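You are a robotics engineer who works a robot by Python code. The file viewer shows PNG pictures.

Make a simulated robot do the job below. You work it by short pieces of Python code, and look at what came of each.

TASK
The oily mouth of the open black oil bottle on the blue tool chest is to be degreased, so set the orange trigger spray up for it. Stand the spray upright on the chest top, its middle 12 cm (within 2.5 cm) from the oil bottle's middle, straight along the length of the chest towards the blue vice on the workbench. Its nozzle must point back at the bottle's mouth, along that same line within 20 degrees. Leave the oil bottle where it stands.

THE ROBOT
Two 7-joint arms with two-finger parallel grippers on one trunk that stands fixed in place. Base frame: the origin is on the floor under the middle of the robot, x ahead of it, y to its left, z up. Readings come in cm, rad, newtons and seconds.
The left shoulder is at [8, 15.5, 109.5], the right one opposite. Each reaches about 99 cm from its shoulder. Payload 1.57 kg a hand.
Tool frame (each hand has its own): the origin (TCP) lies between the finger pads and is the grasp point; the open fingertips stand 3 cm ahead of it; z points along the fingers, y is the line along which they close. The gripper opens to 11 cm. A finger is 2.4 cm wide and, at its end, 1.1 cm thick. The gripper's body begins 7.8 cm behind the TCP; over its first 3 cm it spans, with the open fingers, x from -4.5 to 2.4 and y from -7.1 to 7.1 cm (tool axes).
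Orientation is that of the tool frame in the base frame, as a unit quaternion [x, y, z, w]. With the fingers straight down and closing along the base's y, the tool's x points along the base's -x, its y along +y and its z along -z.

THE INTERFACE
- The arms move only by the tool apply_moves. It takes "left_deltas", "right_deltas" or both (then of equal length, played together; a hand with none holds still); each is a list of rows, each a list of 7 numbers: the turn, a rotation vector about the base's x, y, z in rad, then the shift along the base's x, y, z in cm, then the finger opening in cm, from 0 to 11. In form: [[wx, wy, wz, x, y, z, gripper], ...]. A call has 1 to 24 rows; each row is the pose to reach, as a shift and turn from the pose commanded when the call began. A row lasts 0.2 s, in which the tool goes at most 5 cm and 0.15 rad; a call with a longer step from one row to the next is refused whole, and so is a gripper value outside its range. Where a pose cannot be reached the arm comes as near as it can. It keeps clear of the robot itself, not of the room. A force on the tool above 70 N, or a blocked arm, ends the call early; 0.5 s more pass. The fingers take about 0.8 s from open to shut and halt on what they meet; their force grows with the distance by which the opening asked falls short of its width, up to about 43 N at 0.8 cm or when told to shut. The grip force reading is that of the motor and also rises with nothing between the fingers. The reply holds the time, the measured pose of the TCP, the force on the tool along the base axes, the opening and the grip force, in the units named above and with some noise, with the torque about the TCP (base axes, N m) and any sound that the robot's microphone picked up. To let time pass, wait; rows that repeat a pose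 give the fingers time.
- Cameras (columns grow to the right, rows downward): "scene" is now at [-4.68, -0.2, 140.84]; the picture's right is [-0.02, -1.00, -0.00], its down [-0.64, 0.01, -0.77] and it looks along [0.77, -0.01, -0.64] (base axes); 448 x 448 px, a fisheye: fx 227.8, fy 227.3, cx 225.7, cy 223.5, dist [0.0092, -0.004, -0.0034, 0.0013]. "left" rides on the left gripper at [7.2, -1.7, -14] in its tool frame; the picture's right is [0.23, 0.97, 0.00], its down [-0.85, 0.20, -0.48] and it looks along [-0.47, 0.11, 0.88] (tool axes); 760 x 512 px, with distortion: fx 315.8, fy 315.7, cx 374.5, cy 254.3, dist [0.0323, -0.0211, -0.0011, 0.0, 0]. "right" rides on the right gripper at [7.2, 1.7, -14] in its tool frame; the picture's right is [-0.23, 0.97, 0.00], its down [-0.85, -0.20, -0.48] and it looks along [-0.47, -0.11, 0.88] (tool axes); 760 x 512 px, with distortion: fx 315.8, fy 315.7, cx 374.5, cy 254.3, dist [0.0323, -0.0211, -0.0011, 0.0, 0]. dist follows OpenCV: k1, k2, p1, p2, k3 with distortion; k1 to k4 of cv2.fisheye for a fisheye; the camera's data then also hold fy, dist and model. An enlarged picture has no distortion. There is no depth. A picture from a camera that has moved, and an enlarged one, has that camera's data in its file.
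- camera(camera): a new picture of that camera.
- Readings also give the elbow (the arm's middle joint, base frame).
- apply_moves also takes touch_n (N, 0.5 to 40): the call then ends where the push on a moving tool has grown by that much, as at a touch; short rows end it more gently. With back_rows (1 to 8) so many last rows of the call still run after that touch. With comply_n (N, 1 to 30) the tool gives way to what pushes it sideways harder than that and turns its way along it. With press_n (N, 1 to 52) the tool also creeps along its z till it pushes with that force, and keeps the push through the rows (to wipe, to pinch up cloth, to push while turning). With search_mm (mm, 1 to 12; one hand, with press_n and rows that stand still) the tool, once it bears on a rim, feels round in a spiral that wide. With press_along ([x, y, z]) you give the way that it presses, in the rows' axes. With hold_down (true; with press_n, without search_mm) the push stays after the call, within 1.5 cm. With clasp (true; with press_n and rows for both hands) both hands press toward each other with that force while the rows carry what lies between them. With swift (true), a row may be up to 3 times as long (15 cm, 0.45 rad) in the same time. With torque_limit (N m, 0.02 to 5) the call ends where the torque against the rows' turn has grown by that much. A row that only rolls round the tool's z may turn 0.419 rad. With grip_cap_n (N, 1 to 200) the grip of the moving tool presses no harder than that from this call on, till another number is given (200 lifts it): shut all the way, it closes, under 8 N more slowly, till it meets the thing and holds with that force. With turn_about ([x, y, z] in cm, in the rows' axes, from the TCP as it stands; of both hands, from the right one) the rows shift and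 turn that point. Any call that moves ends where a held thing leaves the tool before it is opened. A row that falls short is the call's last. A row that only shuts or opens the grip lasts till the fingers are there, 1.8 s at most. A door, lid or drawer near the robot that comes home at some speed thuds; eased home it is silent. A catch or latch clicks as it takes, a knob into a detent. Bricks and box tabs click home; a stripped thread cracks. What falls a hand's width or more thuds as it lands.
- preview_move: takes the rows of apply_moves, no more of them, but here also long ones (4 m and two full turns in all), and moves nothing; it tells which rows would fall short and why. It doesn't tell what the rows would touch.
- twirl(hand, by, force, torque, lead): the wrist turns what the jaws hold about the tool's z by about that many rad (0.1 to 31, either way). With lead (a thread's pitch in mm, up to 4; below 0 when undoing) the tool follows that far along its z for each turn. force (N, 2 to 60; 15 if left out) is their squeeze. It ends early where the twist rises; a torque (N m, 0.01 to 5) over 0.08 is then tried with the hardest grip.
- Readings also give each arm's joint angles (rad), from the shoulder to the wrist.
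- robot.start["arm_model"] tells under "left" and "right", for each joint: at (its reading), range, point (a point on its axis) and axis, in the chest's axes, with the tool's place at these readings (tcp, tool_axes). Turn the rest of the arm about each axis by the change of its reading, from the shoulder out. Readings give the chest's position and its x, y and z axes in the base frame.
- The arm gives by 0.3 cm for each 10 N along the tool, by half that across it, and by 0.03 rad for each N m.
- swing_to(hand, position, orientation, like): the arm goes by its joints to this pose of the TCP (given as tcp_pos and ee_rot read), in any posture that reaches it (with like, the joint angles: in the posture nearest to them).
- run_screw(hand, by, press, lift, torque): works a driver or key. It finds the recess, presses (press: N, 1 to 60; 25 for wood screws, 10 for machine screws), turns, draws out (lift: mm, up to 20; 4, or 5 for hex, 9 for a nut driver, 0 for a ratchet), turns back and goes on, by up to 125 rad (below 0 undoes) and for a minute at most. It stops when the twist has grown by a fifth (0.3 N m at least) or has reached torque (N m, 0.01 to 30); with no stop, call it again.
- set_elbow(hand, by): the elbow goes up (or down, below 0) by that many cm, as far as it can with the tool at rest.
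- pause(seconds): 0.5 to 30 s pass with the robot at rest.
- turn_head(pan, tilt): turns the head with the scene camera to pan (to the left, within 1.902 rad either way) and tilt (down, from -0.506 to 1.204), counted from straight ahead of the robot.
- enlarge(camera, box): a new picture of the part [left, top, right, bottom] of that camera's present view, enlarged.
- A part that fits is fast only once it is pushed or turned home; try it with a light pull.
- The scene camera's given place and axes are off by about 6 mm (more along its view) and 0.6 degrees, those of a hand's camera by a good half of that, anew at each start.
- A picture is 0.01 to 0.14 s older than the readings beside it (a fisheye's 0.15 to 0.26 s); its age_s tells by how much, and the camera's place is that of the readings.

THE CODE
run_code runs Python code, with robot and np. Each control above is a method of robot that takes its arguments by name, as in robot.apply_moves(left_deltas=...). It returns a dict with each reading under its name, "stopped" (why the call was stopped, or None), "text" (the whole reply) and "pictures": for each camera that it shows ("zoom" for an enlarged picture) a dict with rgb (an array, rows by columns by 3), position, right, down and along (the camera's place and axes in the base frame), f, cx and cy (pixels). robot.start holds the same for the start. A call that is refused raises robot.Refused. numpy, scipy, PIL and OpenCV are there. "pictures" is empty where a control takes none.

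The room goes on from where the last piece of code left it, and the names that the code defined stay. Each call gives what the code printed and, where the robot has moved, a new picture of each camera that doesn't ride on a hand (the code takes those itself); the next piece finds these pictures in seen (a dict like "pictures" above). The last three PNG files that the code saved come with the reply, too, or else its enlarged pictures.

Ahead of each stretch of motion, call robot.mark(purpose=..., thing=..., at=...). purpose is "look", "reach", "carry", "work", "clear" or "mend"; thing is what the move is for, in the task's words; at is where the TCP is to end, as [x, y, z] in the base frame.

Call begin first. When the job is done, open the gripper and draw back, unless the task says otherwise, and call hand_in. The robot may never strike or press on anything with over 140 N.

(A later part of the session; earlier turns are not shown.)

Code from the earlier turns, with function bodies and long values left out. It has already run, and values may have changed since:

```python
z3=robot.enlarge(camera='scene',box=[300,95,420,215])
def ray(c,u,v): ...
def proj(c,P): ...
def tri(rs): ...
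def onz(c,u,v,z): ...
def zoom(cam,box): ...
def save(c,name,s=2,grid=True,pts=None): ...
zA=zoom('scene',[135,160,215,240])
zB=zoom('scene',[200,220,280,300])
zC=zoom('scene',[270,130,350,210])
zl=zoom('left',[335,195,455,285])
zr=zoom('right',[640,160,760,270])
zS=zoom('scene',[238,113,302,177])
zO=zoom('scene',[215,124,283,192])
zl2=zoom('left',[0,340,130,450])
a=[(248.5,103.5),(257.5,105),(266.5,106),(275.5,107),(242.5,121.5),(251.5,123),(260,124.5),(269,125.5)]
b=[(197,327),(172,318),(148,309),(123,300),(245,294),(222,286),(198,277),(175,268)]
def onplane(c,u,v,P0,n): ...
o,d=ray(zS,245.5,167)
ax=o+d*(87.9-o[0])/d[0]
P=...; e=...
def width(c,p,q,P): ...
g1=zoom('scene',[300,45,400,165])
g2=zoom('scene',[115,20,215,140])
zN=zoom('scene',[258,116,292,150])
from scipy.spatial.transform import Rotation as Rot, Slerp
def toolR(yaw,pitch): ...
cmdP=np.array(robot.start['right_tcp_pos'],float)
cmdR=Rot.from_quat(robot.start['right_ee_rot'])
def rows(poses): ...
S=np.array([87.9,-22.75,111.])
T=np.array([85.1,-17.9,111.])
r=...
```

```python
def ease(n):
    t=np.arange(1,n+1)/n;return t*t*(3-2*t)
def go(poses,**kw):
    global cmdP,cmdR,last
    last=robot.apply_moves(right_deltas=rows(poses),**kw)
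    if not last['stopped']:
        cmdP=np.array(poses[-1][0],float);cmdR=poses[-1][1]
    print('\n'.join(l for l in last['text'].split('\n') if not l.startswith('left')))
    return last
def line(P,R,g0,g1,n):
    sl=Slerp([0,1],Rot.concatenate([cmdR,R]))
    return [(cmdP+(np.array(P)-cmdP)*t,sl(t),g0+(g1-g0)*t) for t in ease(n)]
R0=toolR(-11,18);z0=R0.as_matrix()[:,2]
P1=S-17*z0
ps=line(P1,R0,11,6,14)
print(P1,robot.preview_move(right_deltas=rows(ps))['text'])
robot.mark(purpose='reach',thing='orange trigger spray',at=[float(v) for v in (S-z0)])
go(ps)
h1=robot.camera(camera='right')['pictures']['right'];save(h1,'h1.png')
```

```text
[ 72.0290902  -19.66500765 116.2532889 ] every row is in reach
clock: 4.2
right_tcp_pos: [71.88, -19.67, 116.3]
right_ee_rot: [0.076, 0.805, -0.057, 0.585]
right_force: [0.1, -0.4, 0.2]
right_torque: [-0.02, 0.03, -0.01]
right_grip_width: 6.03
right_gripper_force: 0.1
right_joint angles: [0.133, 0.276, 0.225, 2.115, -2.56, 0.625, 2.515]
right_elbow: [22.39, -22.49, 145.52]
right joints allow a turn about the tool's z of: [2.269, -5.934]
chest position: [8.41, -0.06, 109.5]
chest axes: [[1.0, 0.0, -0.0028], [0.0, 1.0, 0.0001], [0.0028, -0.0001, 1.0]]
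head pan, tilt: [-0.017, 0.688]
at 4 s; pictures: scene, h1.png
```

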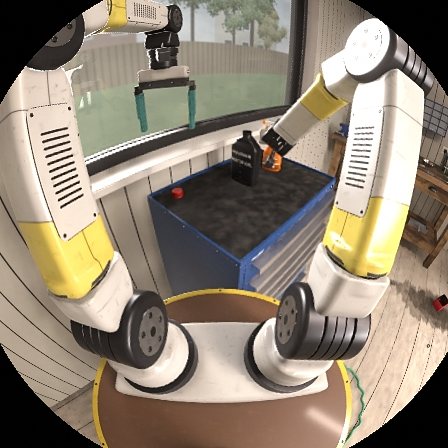

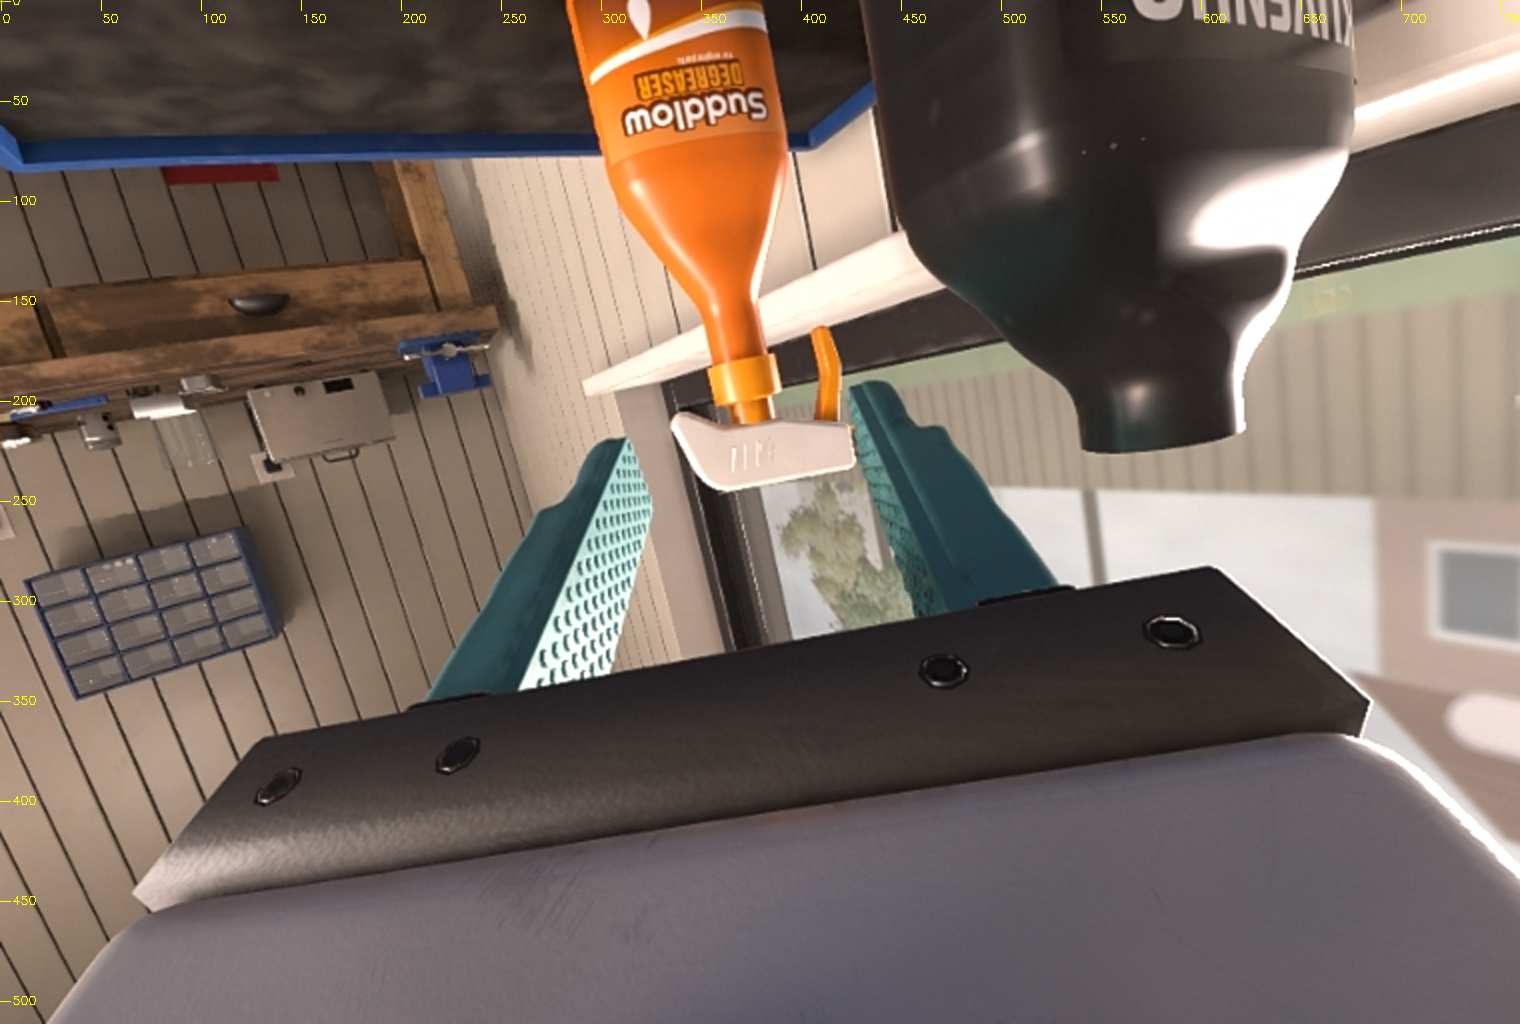

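```python
hS=zoom('right',[290,135,470,256]);hO=zoom('right',[420,60,690,242])
save(hS,'a.png');save(hO,'b.png')
print({k:v for k,v in hS.items() if k!='rgb'})
for pitch in (18,):
  for y0,y1 in ((-11,69),(-15,65)):
    Ra=toolR(y0,pitch);z=Ra.as_matrix()[:,2]
    ps=[(S-z,Ra,5)]
    for t in np.linspace(0,1,13)[1:]:
        R=toolR(y0+(y1-y0)*t,pitch);ps.append((S+(T-S)*t-R.as_matrix()[:,2]+[0,0,1.5],R,5))
    ps.append((T-R.as_matrix()[:,2],R,5));ps.append((T-6*R.as_matrix()[:,2],R,5))
    r=robot.preview_move(right_deltas=rows(ps));print(pitch,y0,y1,r['text'])
cl1=robot.camera(camera='left')['pictures']['left'];save(cl1,'c.png')
```

```text
{'position': array([ 56.97, -15.08, 113.75]), 'right': array([0.253 , 0.9437, 0.2131]), 'down': array([-0.2265, -0.1564,  0.9614]), 'along': array([ 0.9405, -0.2915,  0.1743]), 'f': 1337.2, 'cx': 356.7, 'cy': 503.2, 'age_s': 0.023}
18 -11 69 every row is in reach
18 -15 65 every row is in reach
at 4 s; pictures: scene, a.png, b.png, c.png
```

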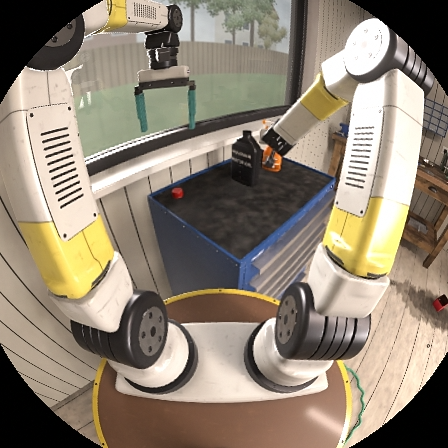

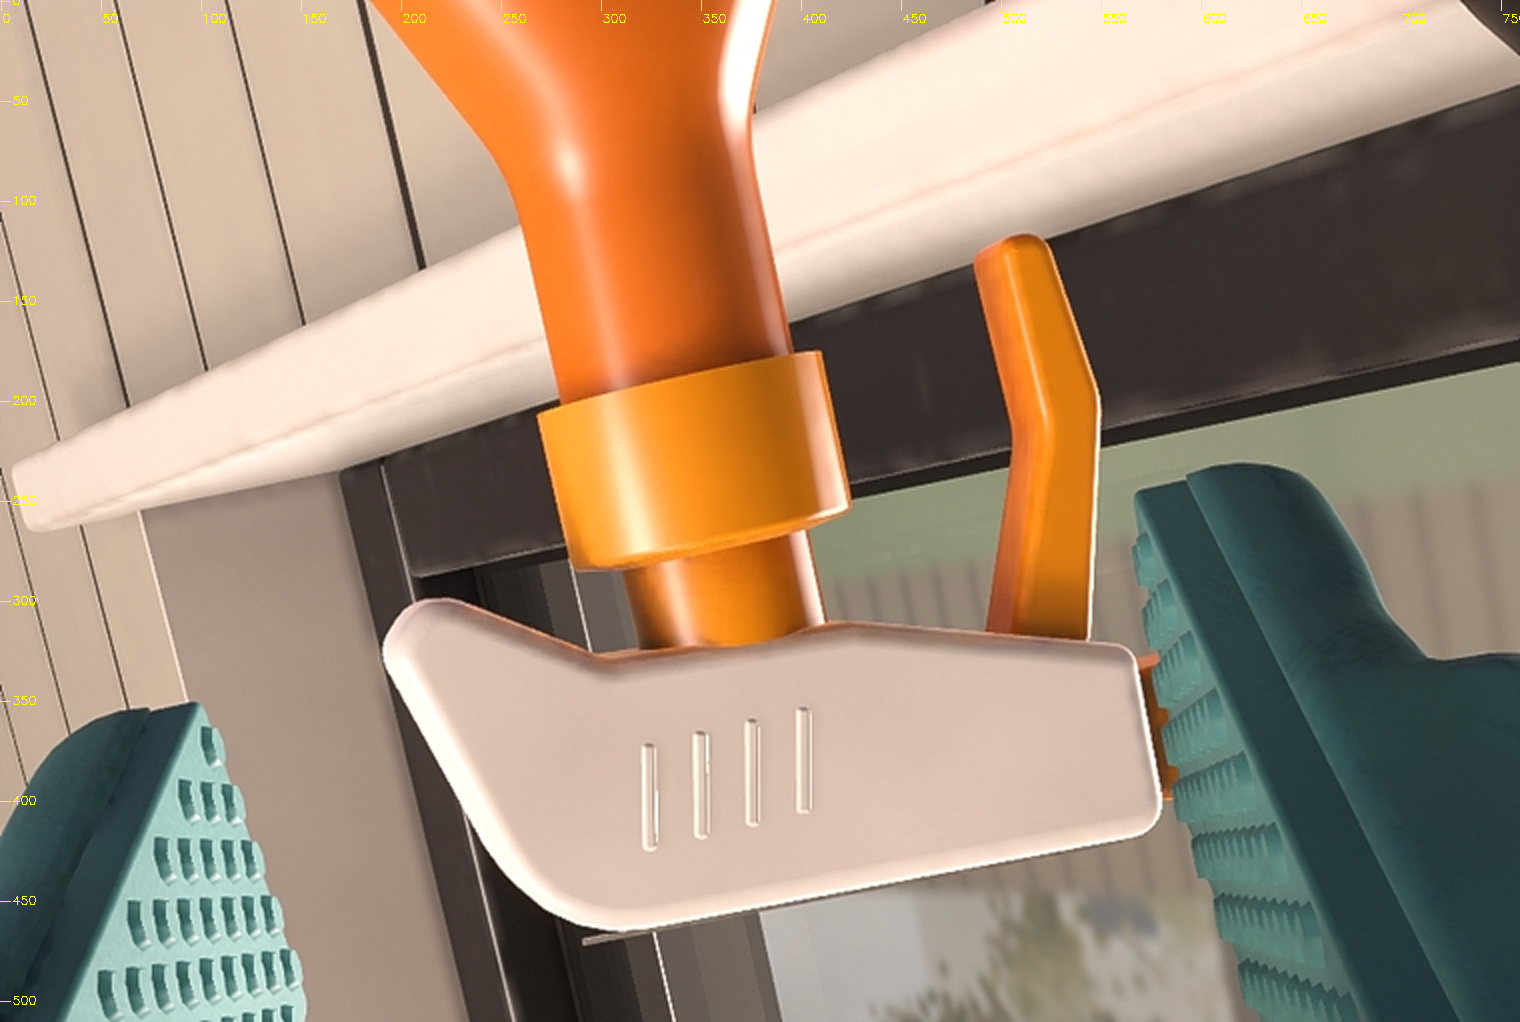

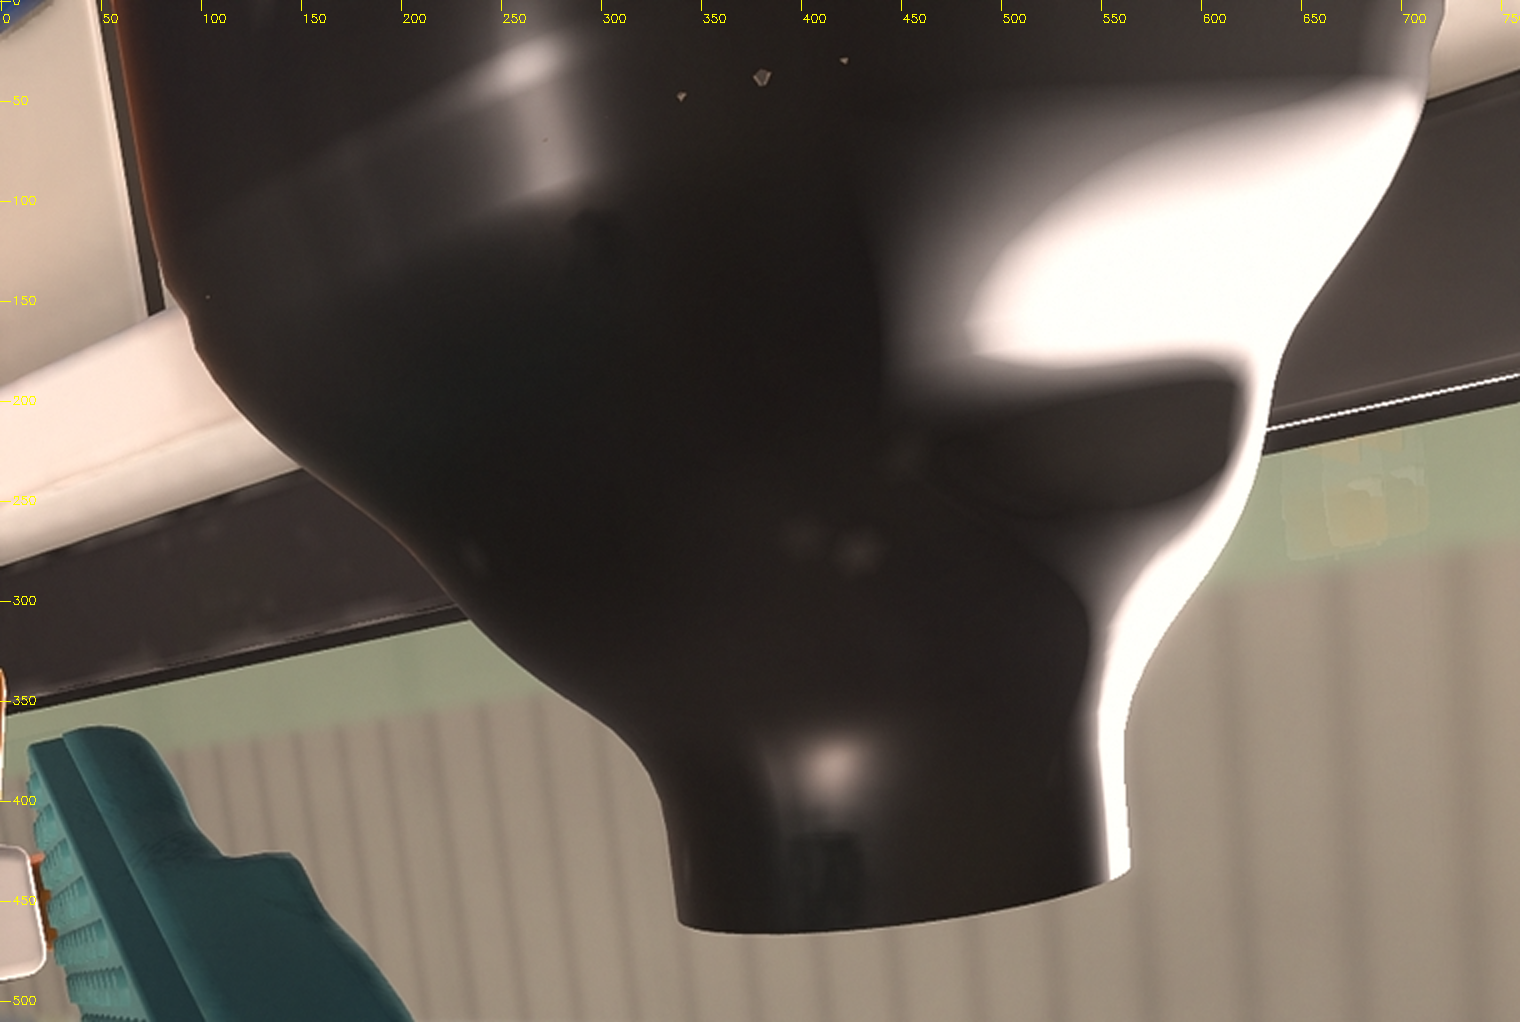

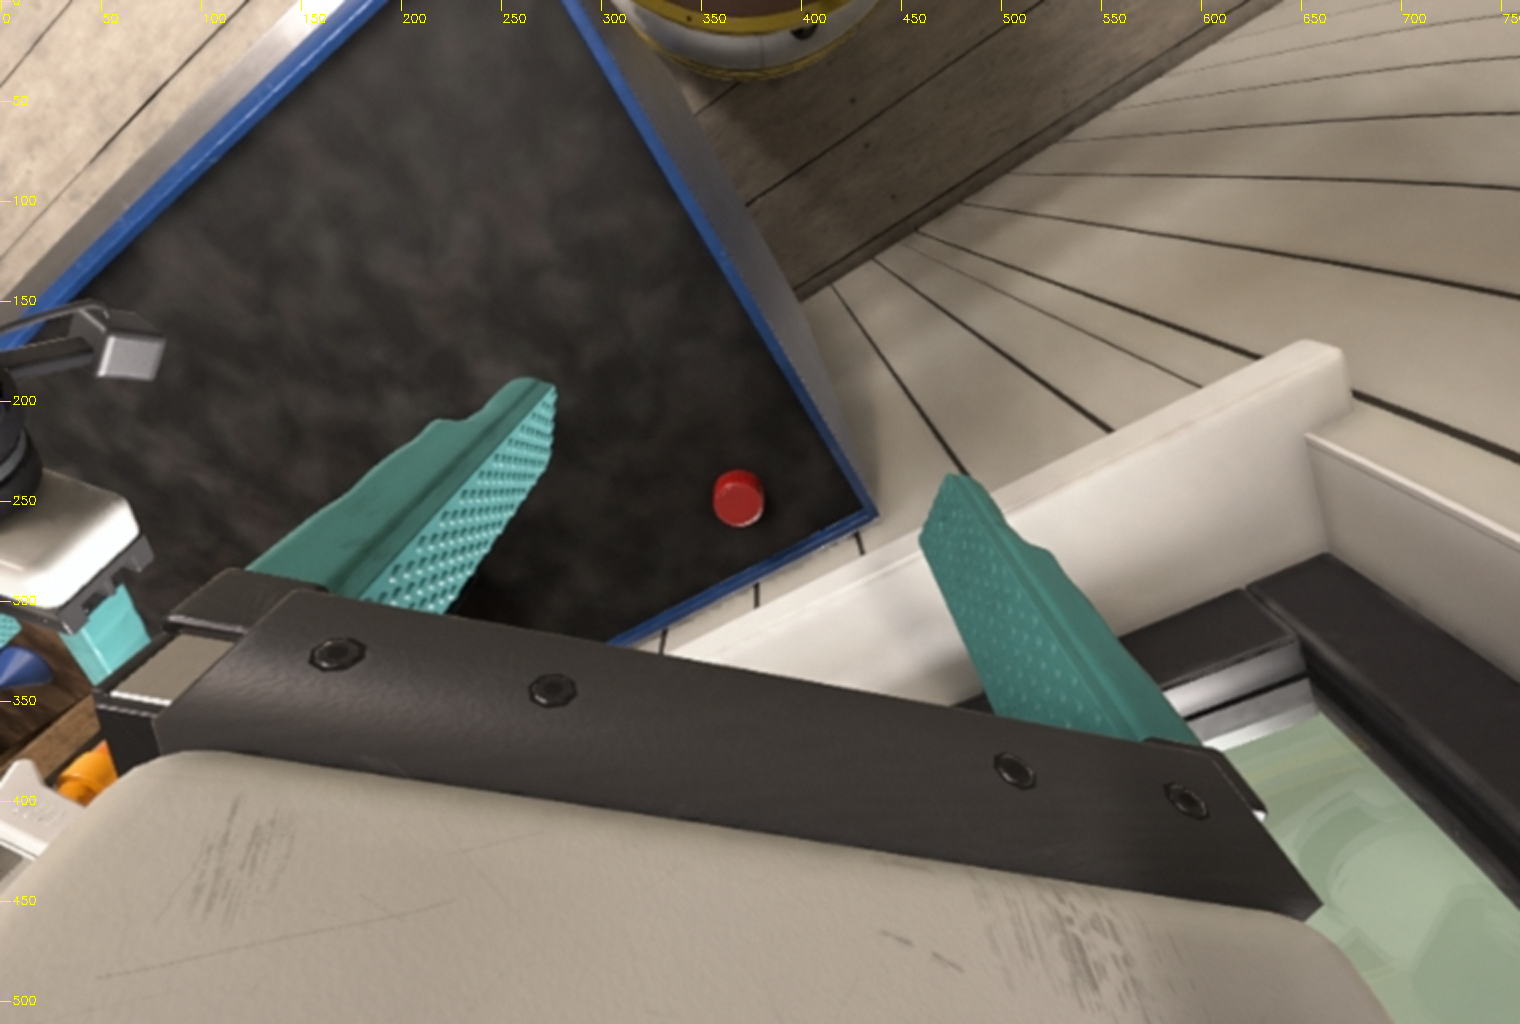

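```python
from scipy.optimize import least_squares
def bis(c,p,q):
    o,d1=ray(c,*p);o,d2=ray(c,*q);return tuple(proj(c,o+10*(d1+d2))[0])
hh=[(402,405),(376,411),(351,417.5),(325,424),(401.5,354),(376,360),(350.5,366),(324,372)]
obs={}
for i in range(8): obs['rib%d'%i]=[('s',zS,a[i]),('l',zl2,b[i]),('r',hS,hh[i])]
obs['cap']=[('s',zA,(249.5,183)),('l',zl,(234,323)),('r',zr,(445,331))]
obs['corner']=[('s',zA,(94,206.5)),('l',zl,(602,354))]
obs['seam']=[('s',zS,(294.5,87.5)),('l',zl2,(37,346)),('r',hS,(291,470))]
obs['collar']=[('s',zN,(217,253)),('r',hS,bis(hS,(269,207),(410,175)))]
obs['mouth']=[('s',zO,(208,64.5)),('r',hO,bis(hO,(339,459),(565,433)))]
obs['trig']=[('s',zN,(141,258)),('r',hS,(506,121))]
def adj(c,e):
    M=np.array([c['right'],c['down'],c['along']]).T
    M2=M@Rot.from_rotvec(e[3:]).as_matrix()
    d=dict(c);d['position']=c['position']+M@e[:3];d['right'],d['down'],d['along']=M2.T
    return d
def fit(obs,extra=None):
    names=list(obs)
    x0=np.r_[np.zeros(18),np.concatenate([tri([ray(c,*p) for _,c,p in obs[n]])[0] for n in names])]
    def res(x):
        E=dict(s=x[:6],l=x[6:12],r=x[12:18]);r=[]
        r+=list(E['s']/[.4,.4,.7,.007,.007,.007])+list(E['l']/[.25,.25,.4,.004,.004,.004])+list(E['r']/[.25,.25,.4,.004,.004,.004])
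        for i,n in enumerate(names):
            P=x[18+3*i:21+3*i]
            for k,c,p in obs[n]:
                o,d=ray(adj(c,E[k]),*p);r+=list(np.cross(P-o,d)/(0.2 if n.startswith('rib') else 0.08))
        if extra: r+=extra(E)
        return np.array(r)
    s=least_squares(res,x0);x=s.x
    E=dict(s=x[:6],l=x[6:12],r=x[12:18]);print('cost',s.cost,{k:v.round(3) for k,v in E.items()})
    return E,{n:x[18+3*i:21+3*i] for i,n in enumerate(names)}
Pt=np.array(last['right_tcp_pos']);Rt=Rot.from_quat(last['right_ee_rot']);Mt=Rt.as_matrix()
def tips(E):
    c=adj(hS,E['r']);return [Mt.T@(onplane(c,*q,Pt+3*Mt[:,2],Mt[:,2])-Pt) for q in ((98,351),(567,246))]
print(tips(dict(r=np.zeros(6))))
def ex(E):
    t=tips(E);return [(t[0][1]+t[1][1])/2/.05,(t[0][0]-t[1][0])/.06]
E,PP=fit(obs,ex)
for n,P in PP.items():print(n,P.round(2))
print(tips(E))
```

```text
[array([ 1.26495872, -3.30526334,  3.        ]), array([1.27700517, 3.14041686, 3.        ])]
cost 4.151355137326798 {'s': array([ 0.019,  0.21 , -0.555, -0.001,  0.005, -0.002]), 'l': array([-0.078, -0.257,  0.225,  0.003,  0.001,  0.002]), 'r': array([ 0.111,  0.225,  0.172, -0.002,  0.002,  0.002])}
rib0 [ 86.43 -22.53 117.46]
rib1 [ 86.16 -23.08 117.45]
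rib2 [ 85.89 -23.61 117.46]
rib3 [ 85.63 -24.15 117.46]
rib4 [ 86.54 -22.33 116.33]
rib5 [ 86.31 -22.88 116.32]
rib6 [ 86.03 -23.4  116.32]
rib7 [ 85.79 -23.95 116.31]
cap [65.11 15.77 98.6 ]
corner [64.42 26.54 97.23]
seam [ 86.36 -25.43 118.48]
collar [ 87.49 -23.18 112.48]
mouth [ 75.12  -9.75 117.38]
trig [ 89.02 -19.38 111.75]
[array([ 0.94019332, -3.21233996,  3.        ]), array([0.94165888, 3.21973427, 3.        ])]
at 4 s; pictures: none, as the robot has not moved
```

```python
cO=adj(zO,E['s']);cS=adj(zS,E['s']);cH=adj(h1,E['r']);cHO=adj(hO,E['r']);cHS=adj(hS,E['r']);cL2=adj(zl2,E['l'])
def outline(cx,cy,th,A,B,n,N=720):
    t=np.linspace(0,2*np.pi,N);r=(np.abs(np.cos(t)/A)**n+np.abs(np.sin(t)/B)**n)**(-1/n)
    return np.c_[cx+r*np.cos(t+th),cy+r*np.sin(t+th)]
def sil(c,q,O):
    o,d=ray(c,*q);nn=np.array([-d[1],d[0]]);nn/=np.linalg.norm(nn);s=(O-o[:2])@nn
    return s.max() if abs(s.max())<abs(s.min()) else s.min()
def rad(P,cx,cy,th,A,B,n):
    v=P[:2]-[cx,cy];t=np.arctan2(v[1],v[0])-th
    return np.linalg.norm(v)-(np.abs(np.cos(t)/A)**n+np.abs(np.sin(t)/B)**n)**(-1/n)
def res(x):
    zm=x[0];po=x[1:7];psp=np.r_[PP['collar'][:2],x[7:11]];r=[]
    O=outline(*po)
    for c,q in [(cO,(108,300)),(cO,(111,200)),(cO,(287,230)),(cO,(278,300)),(cHO,(59,10)),(cHO,(73,100)),(cHO,(721,5)),(cH,(433,20)),(cH,(677,20))]: r.append(sil(c,q,O)/.1)
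    for q in [(110,370),(125,383),(160,399),(195,412),(222,416.5),(250,410),(264,397)]: r.append(rad(onz(cO,*q,zm+.15),*po)/.25)
    O=outline(*psp)
    for c,q in [(cS,(158,370)),(cS,(166,310)),(cS,(278,320)),(cS,(267,385)),(cH,(287,20)),(cH,(298,68)),(cH,(386,20)),(cH,(393,62))]: r.append(sil(c,q,O)/.1)
    for q in [(160,391),(180,400),(200,405.5),(225,410),(245,411),(261,403)]: r.append(rad(onz(cS,*q,zm+.15),*psp)/.25)
    r+=[(po[5]-5)/2,(psp[5]-3)/1,(zm-96.2)/1]
    return r
s=least_squares(res,[96,76,-9.5,.83,5.2,3,5,.98,4.2,2.5,3]);X=s.x
print(s.cost,X.round(2),np.degrees(X[[3,7]]));print(np.round(s.fun,1))
# heading from seam
zs=PP['seam'][2]
s1=onz(cL2,37,346,zs);s2=onz(cL2,174,401,zs);print('seam L',np.degrees(np.arctan2(*(s2-s1)[1::-1])))
v=PP['collar']-PP['seam'];print('seam-collar',np.degrees(np.arctan2(v[1],v[0])))
v=PP['trig']-PP['seam'];print('seam-trig',np.degrees(np.arctan2(v[1],v[0])))
s1=onz(cL2,*b[3],117.46);s2=onz(cL2,*b[0],117.46);print('ribs L',np.degrees(np.arctan2(*(s2-s1)[1::-1])))
s1=onz(cL2,*b[7],116.32);s2=onz(cL2,*b[4],116.32);print('ribs L',np.degrees(np.arctan2(*(s2-s1)[1::-1])))
A=onz(adj(zA,E['s']),83,205,97.2);B=onz(adj(zB,E['s']),221,231,97.2);C=onz(adj(zC,E['s']),333,280,97.2)
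print(A,B,C,np.linalg.norm(A-B),np.linalg.norm(C-B),np.degrees(np.arctan2(*(C-B)[1::-1])),np.degrees(np.arctan2(*(A-B)[1::-1])))
print('vice',tri([ray(adj(z3['pictures']['zoom'],E['s']),128,215),ray(cH,223,187)]))
print('mat by corner',[ (z,onz(adj(zr,E['r']),753,204,z).round(2)) for z in (95.5,96,96.5)])
ang=61;e=np.array([np.cos(np.radians(ang)),np.sin(np.radians(ang)),0]);n=np.cross(e,[0,0,1]);ax=PP['collar']
for nm,q in dict(trig_in=(487,130),trig_mid=(503,128),trig_out=(524,122),knee_in=(506,212),knee_mid=(523,208),knee_out=(550,200),tail_bot=(218,299),tail_rear=(192,325),tail_in=(298,327),neckL=(255,92),neckR=(376,72),flareL=(222,45),flareR=(381,25),colT=(358,275),colB=(339,191)).items():
    P=onplane(cHS,*q,ax,n);print('  ',nm,round(np.dot(P-ax,e),2),round(P[2],2))
print('neck',width(cHS,(272,165),(389,140),ax),'collar',width(cHS,(269,207),(410,175),ax))
```

```text
6.879301404902618 [96.59 75.69 -9.73  0.78  5.9   3.53  2.95  1.07  4.07  2.91  3.11] [44.49654135 61.37074343]
[-0.3  0.2  0.6 -0.2 -0.3 -0.1  0.7  0.1 -0.3  0.1  0.7  0.1 -0.2 -0.
  0.2 -0.7 -0.8 -0.1 -1.9 -1.6  0.6  1.1 -1.  -0.2 -0.3 -0.2  0.2 -0.
 -0.1 -0.4 -1.   0.1  0.4]
seam L 57.803339484202354
seam-collar 63.29492606440199
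seam-trig 66.22026430899977
ribs L 63.67229112663592
ribs L 64.02132550905814
[64.67657284 27.41220964 97.2       ] [31.98735431 -4.8935532  97.2       ] [ 78.93395292 -52.09000217  97.2       ] 45.95919190433927 66.56942178174478 -45.15205942263626 44.66197178315808
vice (array([ 176.92284884, -111.95602382,   96.72172271]), [0.45, 0.45])
mat by corner [(95.5, array([64.74, 27.29, 95.5 ])), (96, array([64.41, 26.67, 96.  ])), (96.5, array([64.08, 26.06, 96.5 ]))]
   trig_in 3.78 111.81
   trig_mid 4.18 111.84
   trig_out 4.73 111.81
   knee_in 3.86 113.75
   knee_mid 4.29 113.75
   knee_out 5.0 113.7
   tail_bot -3.31 114.25
   tail_rear -4.02 114.69
   tail_in -1.65 115.27
   neckL -1.42 109.98
   neckR 1.43 110.05
   flareL -1.92 108.86
   flareR 1.77 109.06
   colT 0.0 114.42
   colB -0.02 112.47
neck 2.721206004194324 collar 3.309651952229564
at 4 s; pictures: none, as the robot has not moved
```

```python
from scipy.spatial import cKDTree
Ob=outline(*X[1:7],N=160);tt=np.linspace(0,2*np.pi,160)+X[3];On=PP['mouth'][:2]+1.75*np.c_[np.cos(tt),np.sin(tt)]
oil=[]
for z in np.arange(96.3,117.5,.25):
    w=np.clip((z-111.2)/(116-111.2),0,1);oil.append(np.c_[Ob*(1-w)+On*w,np.full(160,z)])
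oil=np.concatenate(oil)
boxes=dict(body=([-4.5,-7.1,-10.8],[2.4,7.1,-7.8]),body2=([-4.5,-6.8,-13.5],[2.8,6.8,-10.8]),wrist=([-4,-4,-20],[4,4,-13.5]),w2=([-5,-5,-30],[5,5,-19]),cam=([4,0,-18],[9.5,3.5,-12.8]),fing=([-1.2,-4.5,-7.8],[1.2,4.5,3]))
def clear(P,R):
    Q=R.inv().apply(oil-P)
    return {k:round(float(np.linalg.norm(np.maximum(np.maximum(np.array(lo)-Q,Q-np.array(hi)),0),axis=1).min()),1) for k,(lo,hi) in boxes.items()}
S=np.array([87.5,-23.18,111.05])
for yaw in (-9,-7,-5):
  for pitch in (12,15,18):
    R=toolR(yaw,pitch);z=R.as_matrix()[:,2]
    cs=[clear(S-d*z,R) for d in np.arange(1,17,.5)]
    print(yaw,pitch,{k:min(c[k] for c in cs) for k in boxes})
```

```text
-9 12 {'body': 0.0, 'body2': 0.0, 'wrist': 1.8, 'w2': 3.3, 'cam': 2.3, 'fing': 2.1}
-9 15 {'body': 0.0, 'body2': 0.0, 'wrist': 1.8, 'w2': 3.5, 'cam': 2.3, 'fing': 2.6}
-9 18 {'body': 0.3, 'body2': 0.3, 'wrist': 2.0, 'w2': 3.7, 'cam': 2.3, 'fing': 3.1}
-7 12 {'body': 0.0, 'body2': 0.0, 'wrist': 2.3, 'w2': 3.9, 'cam': 2.8, 'fing': 2.5}
-7 15 {'body': 0.2, 'body2': 0.2, 'wrist': 2.3, 'w2': 4.1, 'cam': 2.8, 'fing': 3.0}
-7 18 {'body': 0.7, 'body2': 0.6, 'wrist': 2.4, 'w2': 4.3, 'cam': 2.8, 'fing': 3.4}
-5 12 {'body': 0.1, 'body2': 0.1, 'wrist': 2.9, 'w2': 4.6, 'cam': 3.4, 'fing': 2.9}
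-5 15 {'body': 0.6, 'body2': 0.5, 'wrist': 2.9, 'w2': 4.7, 'cam': 3.4, 'fing': 3.3}
-5 18 {'body': 1.0, 'body2': 1.0, 'wrist': 3.0, 'w2': 4.9, 'cam': 3.4, 'fing': 3.8}
at 4 s; pictures: none, as the robot has not moved
```

```python
for q in ((130,370),(607,283)):print(Mt.T@(onplane(cH,*q,Pt-7.8*Mt[:,2],Mt[:,2])-Pt))
P0=np.array(robot.start['right_tcp_pos']);M0=Rot.from_quat(robot.start['right_ee_rot']).as_matrix();cg=adj(g1,E['s'])
for q in ((108,270),(226,272),(102,300),(217,300)):print(M0.T@(onplane(cg,*q,P0+2.4*M0[:,0],M0[:,0])-P0))
for yaw in (-7,-5,-3):
  for pitch in (15,18,21):
    R=toolR(yaw,pitch);z=R.as_matrix()[:,2]
    print(yaw,pitch,[min(clear(S-d*z,R).values()) for d in (-1,0,0.5,1,2,3,4,6,8,10)])
```

```text
[ 1.64201051 -6.31406791 -7.8       ]
[ 1.65235941  6.04371998 -7.8       ]
[  2.4          6.11514944 -12.17258528]
[  2.4         -5.16151346 -12.07483407]
[ 2.4         5.83288641 -9.79611634]
[ 2.4        -5.51618949 -9.83988975]
-7 15 [0.5, 0.3, 0.2, 0.2, 0.2, 0.2, 0.2, 0.2, 0.6, 1.8]
-7 18 [0.9, 0.7, 0.6, 0.6, 0.6, 0.6, 0.7, 0.7, 1.1, 2.3]
-7 21 [1.3, 1.1, 1.1, 1.1, 1.1, 1.1, 1.1, 1.1, 1.6, 2.8]
-5 15 [0.8, 0.6, 0.5, 0.5, 0.5, 0.5, 0.6, 0.6, 1.1, 2.3]
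-5 18 [1.1, 1.0, 1.0, 1.0, 1.0, 1.0, 1.0, 1.0, 1.6, 2.8]
-5 21 [1.5, 1.4, 1.4, 1.4, 1.4, 1.4, 1.4, 1.4, 2.0, 3.3]
-3 15 [1.0, 0.9, 0.9, 0.9, 0.9, 0.9, 0.9, 0.9, 1.6, 2.8]
-3 18 [1.4, 1.3, 1.3, 1.3, 1.3, 1.3, 1.3, 1.4, 2.0, 3.3]
-3 21 [1.8, 1.7, 1.7, 1.7, 1.7, 1.7, 1.7, 1.8, 2.5, 3.8]
at 4 s; pictures: none, as the robot has not moved
```

```python
boxes['body']=([-4.5,-6.3,-9.8],[1.8,6.3,-7.8]);boxes['body2']=([-4.5,-6.2,-12.5],[2.5,6.2,-9.7])
Rg=toolR(-5,18);zg=Rg.as_matrix()[:,2];yg=Rg.as_matrix()[:,1]
P2=S-6.5*zg-0.25*yg
ps=line(P2,Rg,6,4.4,8)
print([min(clear(P,R).values()) for P,R,g in ps],clear(S-zg,Rg))
go(ps)
h2=robot.camera(camera='right')['pictures']['right'];save(h2,'a.png')
hS2=zoom('right',[260,130,530,312]);save(hS2,'b.png')
```

```text
[2.4, 2.5, 2.7, 3.0, 2.8, 2.3, 2.2, 2.2] {'body': 2.6, 'body2': 1.6, 'wrist': 3.0, 'w2': 4.9, 'cam': 3.4, 'fing': 5.1}
clock: 6.2
right_tcp_pos: [81.2, -22.89, 112.87]
right_ee_rot: [0.036, 0.807, -0.027, 0.589]
right_force: [0.4, -0.6, -0.1]
right_torque: [0.03, -0.06, 0.0]
right_grip_width: 4.49
right_gripper_force: 0.0
right_joint angles: [0.431, 0.534, 0.476, 1.836, -2.766, 0.525, 2.452]
right_elbow: [29.48, -28.48, 139.6]
right joints allow a turn about the tool's z of: [2.443, -5.585]
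chest position: [8.34, -0.15, 109.46]
chest axes: [[1.0, 0.0, -0.0032], [0.0, 1.0, 0.0004], [0.0032, -0.0004, 1.0]]
head pan, tilt: [-0.017, 0.688]
at 6 s; pictures: scene, a.png, b.png
```

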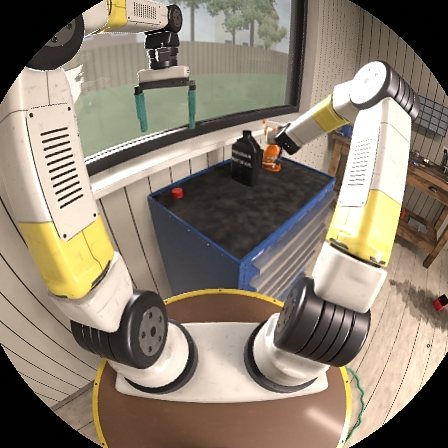

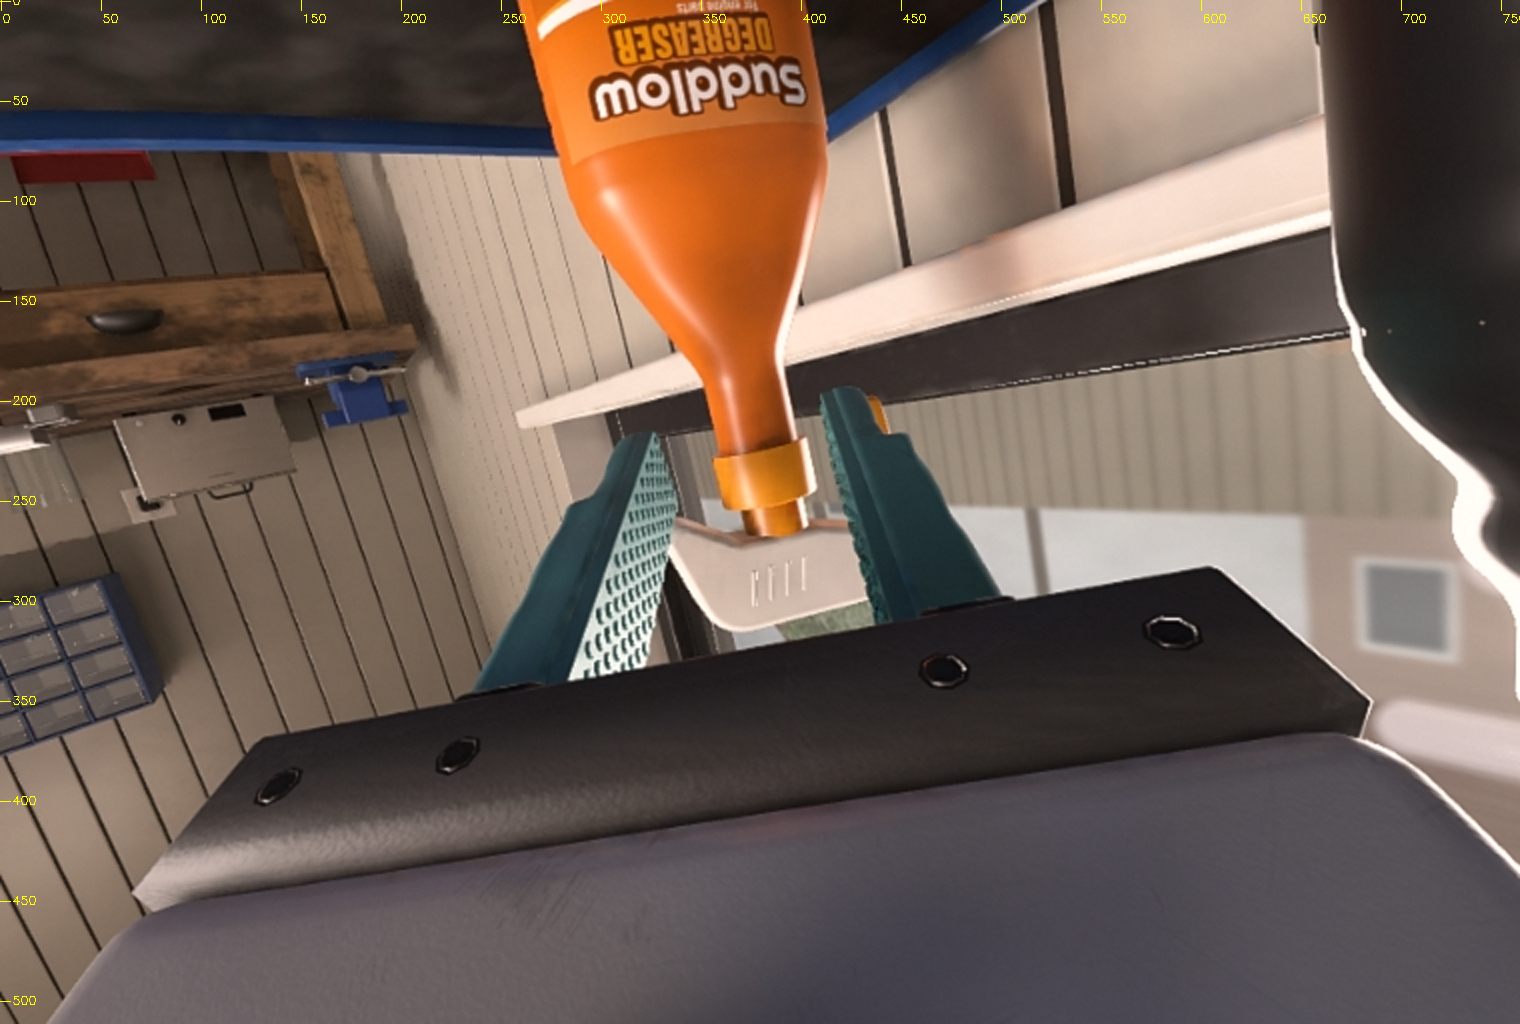

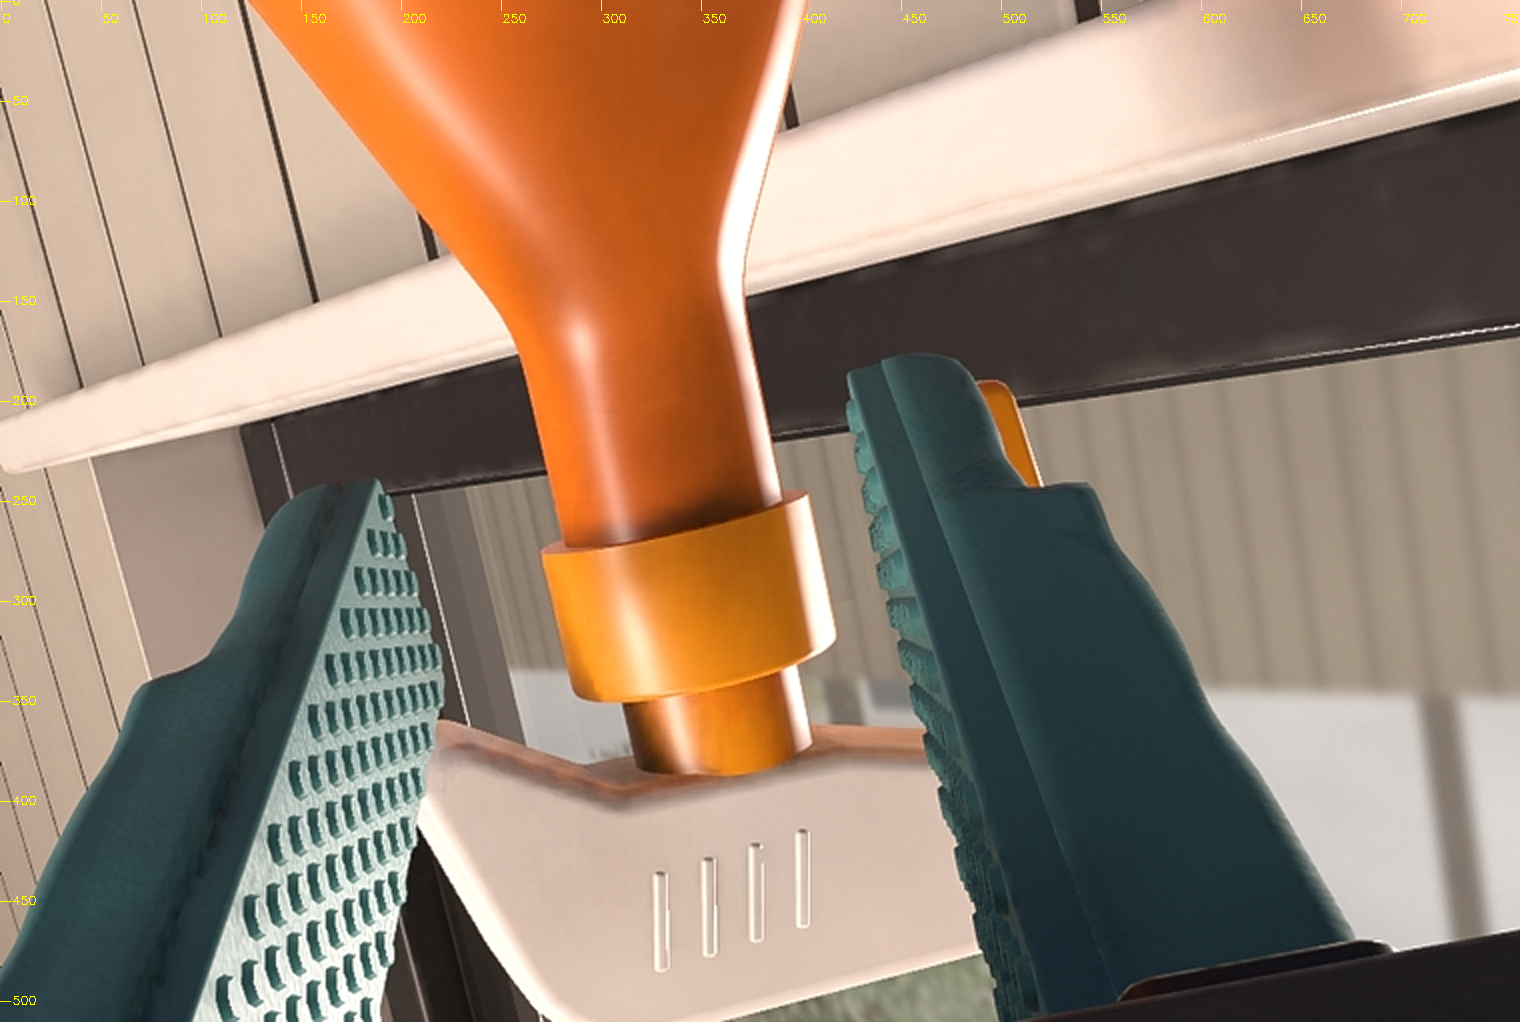

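```python
hh2=[(401.5,462),(378,469),(354.5,477),(330.5,484),(401,415),(377.5,422),(354,429),(330,436.5)]
for i in range(8): obs['rib%d'%i].append(('r',hS2,hh2[i]))
obs['collar'].append(('r',hS2,bis(hS2,(270.5,275),(403.5,246))))
E,PP=fit(obs,ex)
for n_,P in PP.items():print(n_,P.round(2))
c2=adj(hS2,E['r']);ax=PP['collar']
print('collar w',width(c2,(270.5,275),(403.5,246),ax),width(adj(hS,E['r']),(269,207),(410,175),ax))
Pn=np.array(last['right_tcp_pos']);Rn=Rot.from_quat(last['right_ee_rot'])
cb=onplane(c2,*bis(hS2,(270.5,275),(403.5,246)),ax,[1,-.15,0]);nb=onplane(c2,*bis(hS2,(259,175),(372,152)),ax,[1,-.15,0])
print('collar bottom',cb,Rn.inv().apply(cb-Pn),'neck bottom',nb,Rn.inv().apply(nb-Pn),'trig',Rn.inv().apply(PP['trig']-Pn))
print('cmd',cmdP,'meas',Pn,(Rn*cmdR.inv()).as_rotvec())
print(Rn.inv().apply(h2['position']-Pn),Rt.inv().apply(h1['position']-Pt))
T=np.array([83.9,-18.2,111.05])
ps=[(S-zg,Rg,4.4)]
for t in np.linspace(0,1,13)[1:]:
    R=toolR(-5+73*t,18);ps.append((S+(T-S)*t-R.as_matrix()[:,2]+[0,0,2],R,5))
ps.append((T-R.as_matrix()[:,2],R,5));ps.append((T-10*R.as_matrix()[:,2],R,5))
print(robot.preview_move(right_deltas=rows(ps))['text'],[min(clear(P,R).values()) for P,R,g in ps])
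```

```text
cost 6.359371236864282 {'s': array([ 0.063,  0.228, -0.585, -0.001,  0.006, -0.004]), 'l': array([-0.137, -0.264,  0.241,  0.003,  0.   ,  0.002]), 'r': array([ 0.144,  0.179,  0.31 , -0.005,  0.001,  0.001])}
rib0 [ 86.32 -22.57 117.52]
rib1 [ 86.05 -23.11 117.51]
rib2 [ 85.78 -23.64 117.52]
rib3 [ 85.53 -24.19 117.52]
rib4 [ 86.41 -22.36 116.4 ]
rib5 [ 86.17 -22.9  116.39]
rib6 [ 85.89 -23.43 116.39]
rib7 [ 85.64 -23.97 116.39]
cap [65.2  15.69 98.44]
corner [64.53 26.5  97.04]
seam [ 86.28 -25.45 118.52]
collar [ 87.18 -23.19 112.6 ]
mouth [ 75.15  -9.82 117.37]
trig [ 88.8  -19.4  111.83]
collar w 3.2382934042381146 3.2630146903416075
collar bottom [ 87.17385644 -23.24667761 112.63625954] [-1.60103348  0.1820448   5.76822033] neck bottom [ 87.17301121 -23.25231245 110.31359372] [0.61119193 0.17907378 6.47593417] trig [-1.22232992  4.15565159  7.22585987]
cmd [ 81.31986758 -22.89026343 113.05861046] meas [ 81.2  -22.89 112.87] [-0.00155409 -0.00427248 -0.002745  ]
[  7.01353959   1.68773004 -14.01312705] [  7.20636104   1.6935826  -13.96706263]
every row is in reach [1.6, 3.4, 3.8, 4.4, 4.8, 5.2, 5.8, 6.3, 5.8, 5.2, 4.6, 4.0, 3.5, 3.3, 8.5]
at 6 s; pictures: scene
```

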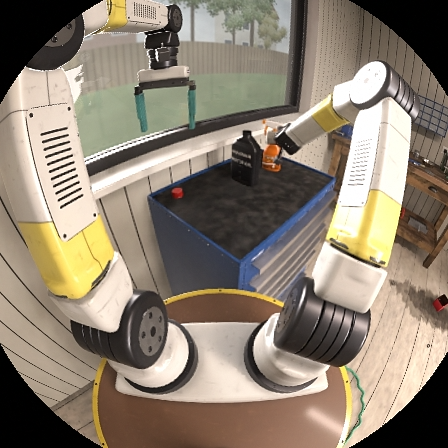

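```python
S=np.array([87.25,-23.22,111.15])
P3=S-1.0*zg
ps=line(P3-0.15*yg,Rg,4.4,4.4,5)
go(ps)
go([(P3,Rg,0)]*5,grip_cap_n=30)
h3=robot.camera(camera='right')['pictures']['right'];save(h3,'a.png')
hS3=zoom('right',[240,150,540,352]);save(hS3,'b.png')
s3=zoom('scene',[225,110,305,190]);save(s3,'c.png')
```

```text
clock: 7.4
right_tcp_pos: [86.03, -23.41, 111.55]
right_ee_rot: [0.036, 0.808, -0.028, 0.588]
right_force: [-0.3, -0.4, 0.2]
right_torque: [0.0, 0.02, 0.01]
right_grip_width: 4.49
right_gripper_force: 0.1
right_joint angles: [0.422, 0.667, 0.501, 1.656, -2.704, 0.485, 2.321]
right_elbow: [33.31, -29.33, 136.7]
right joints allow a turn about the tool's z of: [2.443, -5.585]
chest position: [8.35, -0.15, 109.46]
chest axes: [[1.0, -0.0001, -0.0033], [0.0001, 1.0, 0.0003], [0.0033, -0.0003, 1.0]]
head pan, tilt: [-0.017, 0.688]
clock: 9.3
right_tcp_pos: [86.04, -23.35, 111.41]
right_ee_rot: [0.036, 0.808, -0.026, 0.587]
right_force: [-0.8, 0.6, 0.4]
right_mean force: [-0.07, 0.11, -0.29]
right_torque: [0.05, -0.01, 0.01]
right_grip_width: 2.9
right_gripper_force: 25.4
right_joint angles: [0.422, 0.668, 0.503, 1.656, -2.702, 0.485, 2.321]
right_elbow: [33.48, -29.53, 136.04]
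right joints allow a turn about the tool's z of: [2.443, -5.585]
chest position: [8.34, -0.14, 109.46]
chest axes: [[1.0, 0.0, -0.0032], [0.0, 1.0, 0.0003], [0.0032, -0.0003, 1.0]]
head pan, tilt: [-0.017, 0.688]
at 9 s; pictures: scene, a.png, b.png, c.png
```

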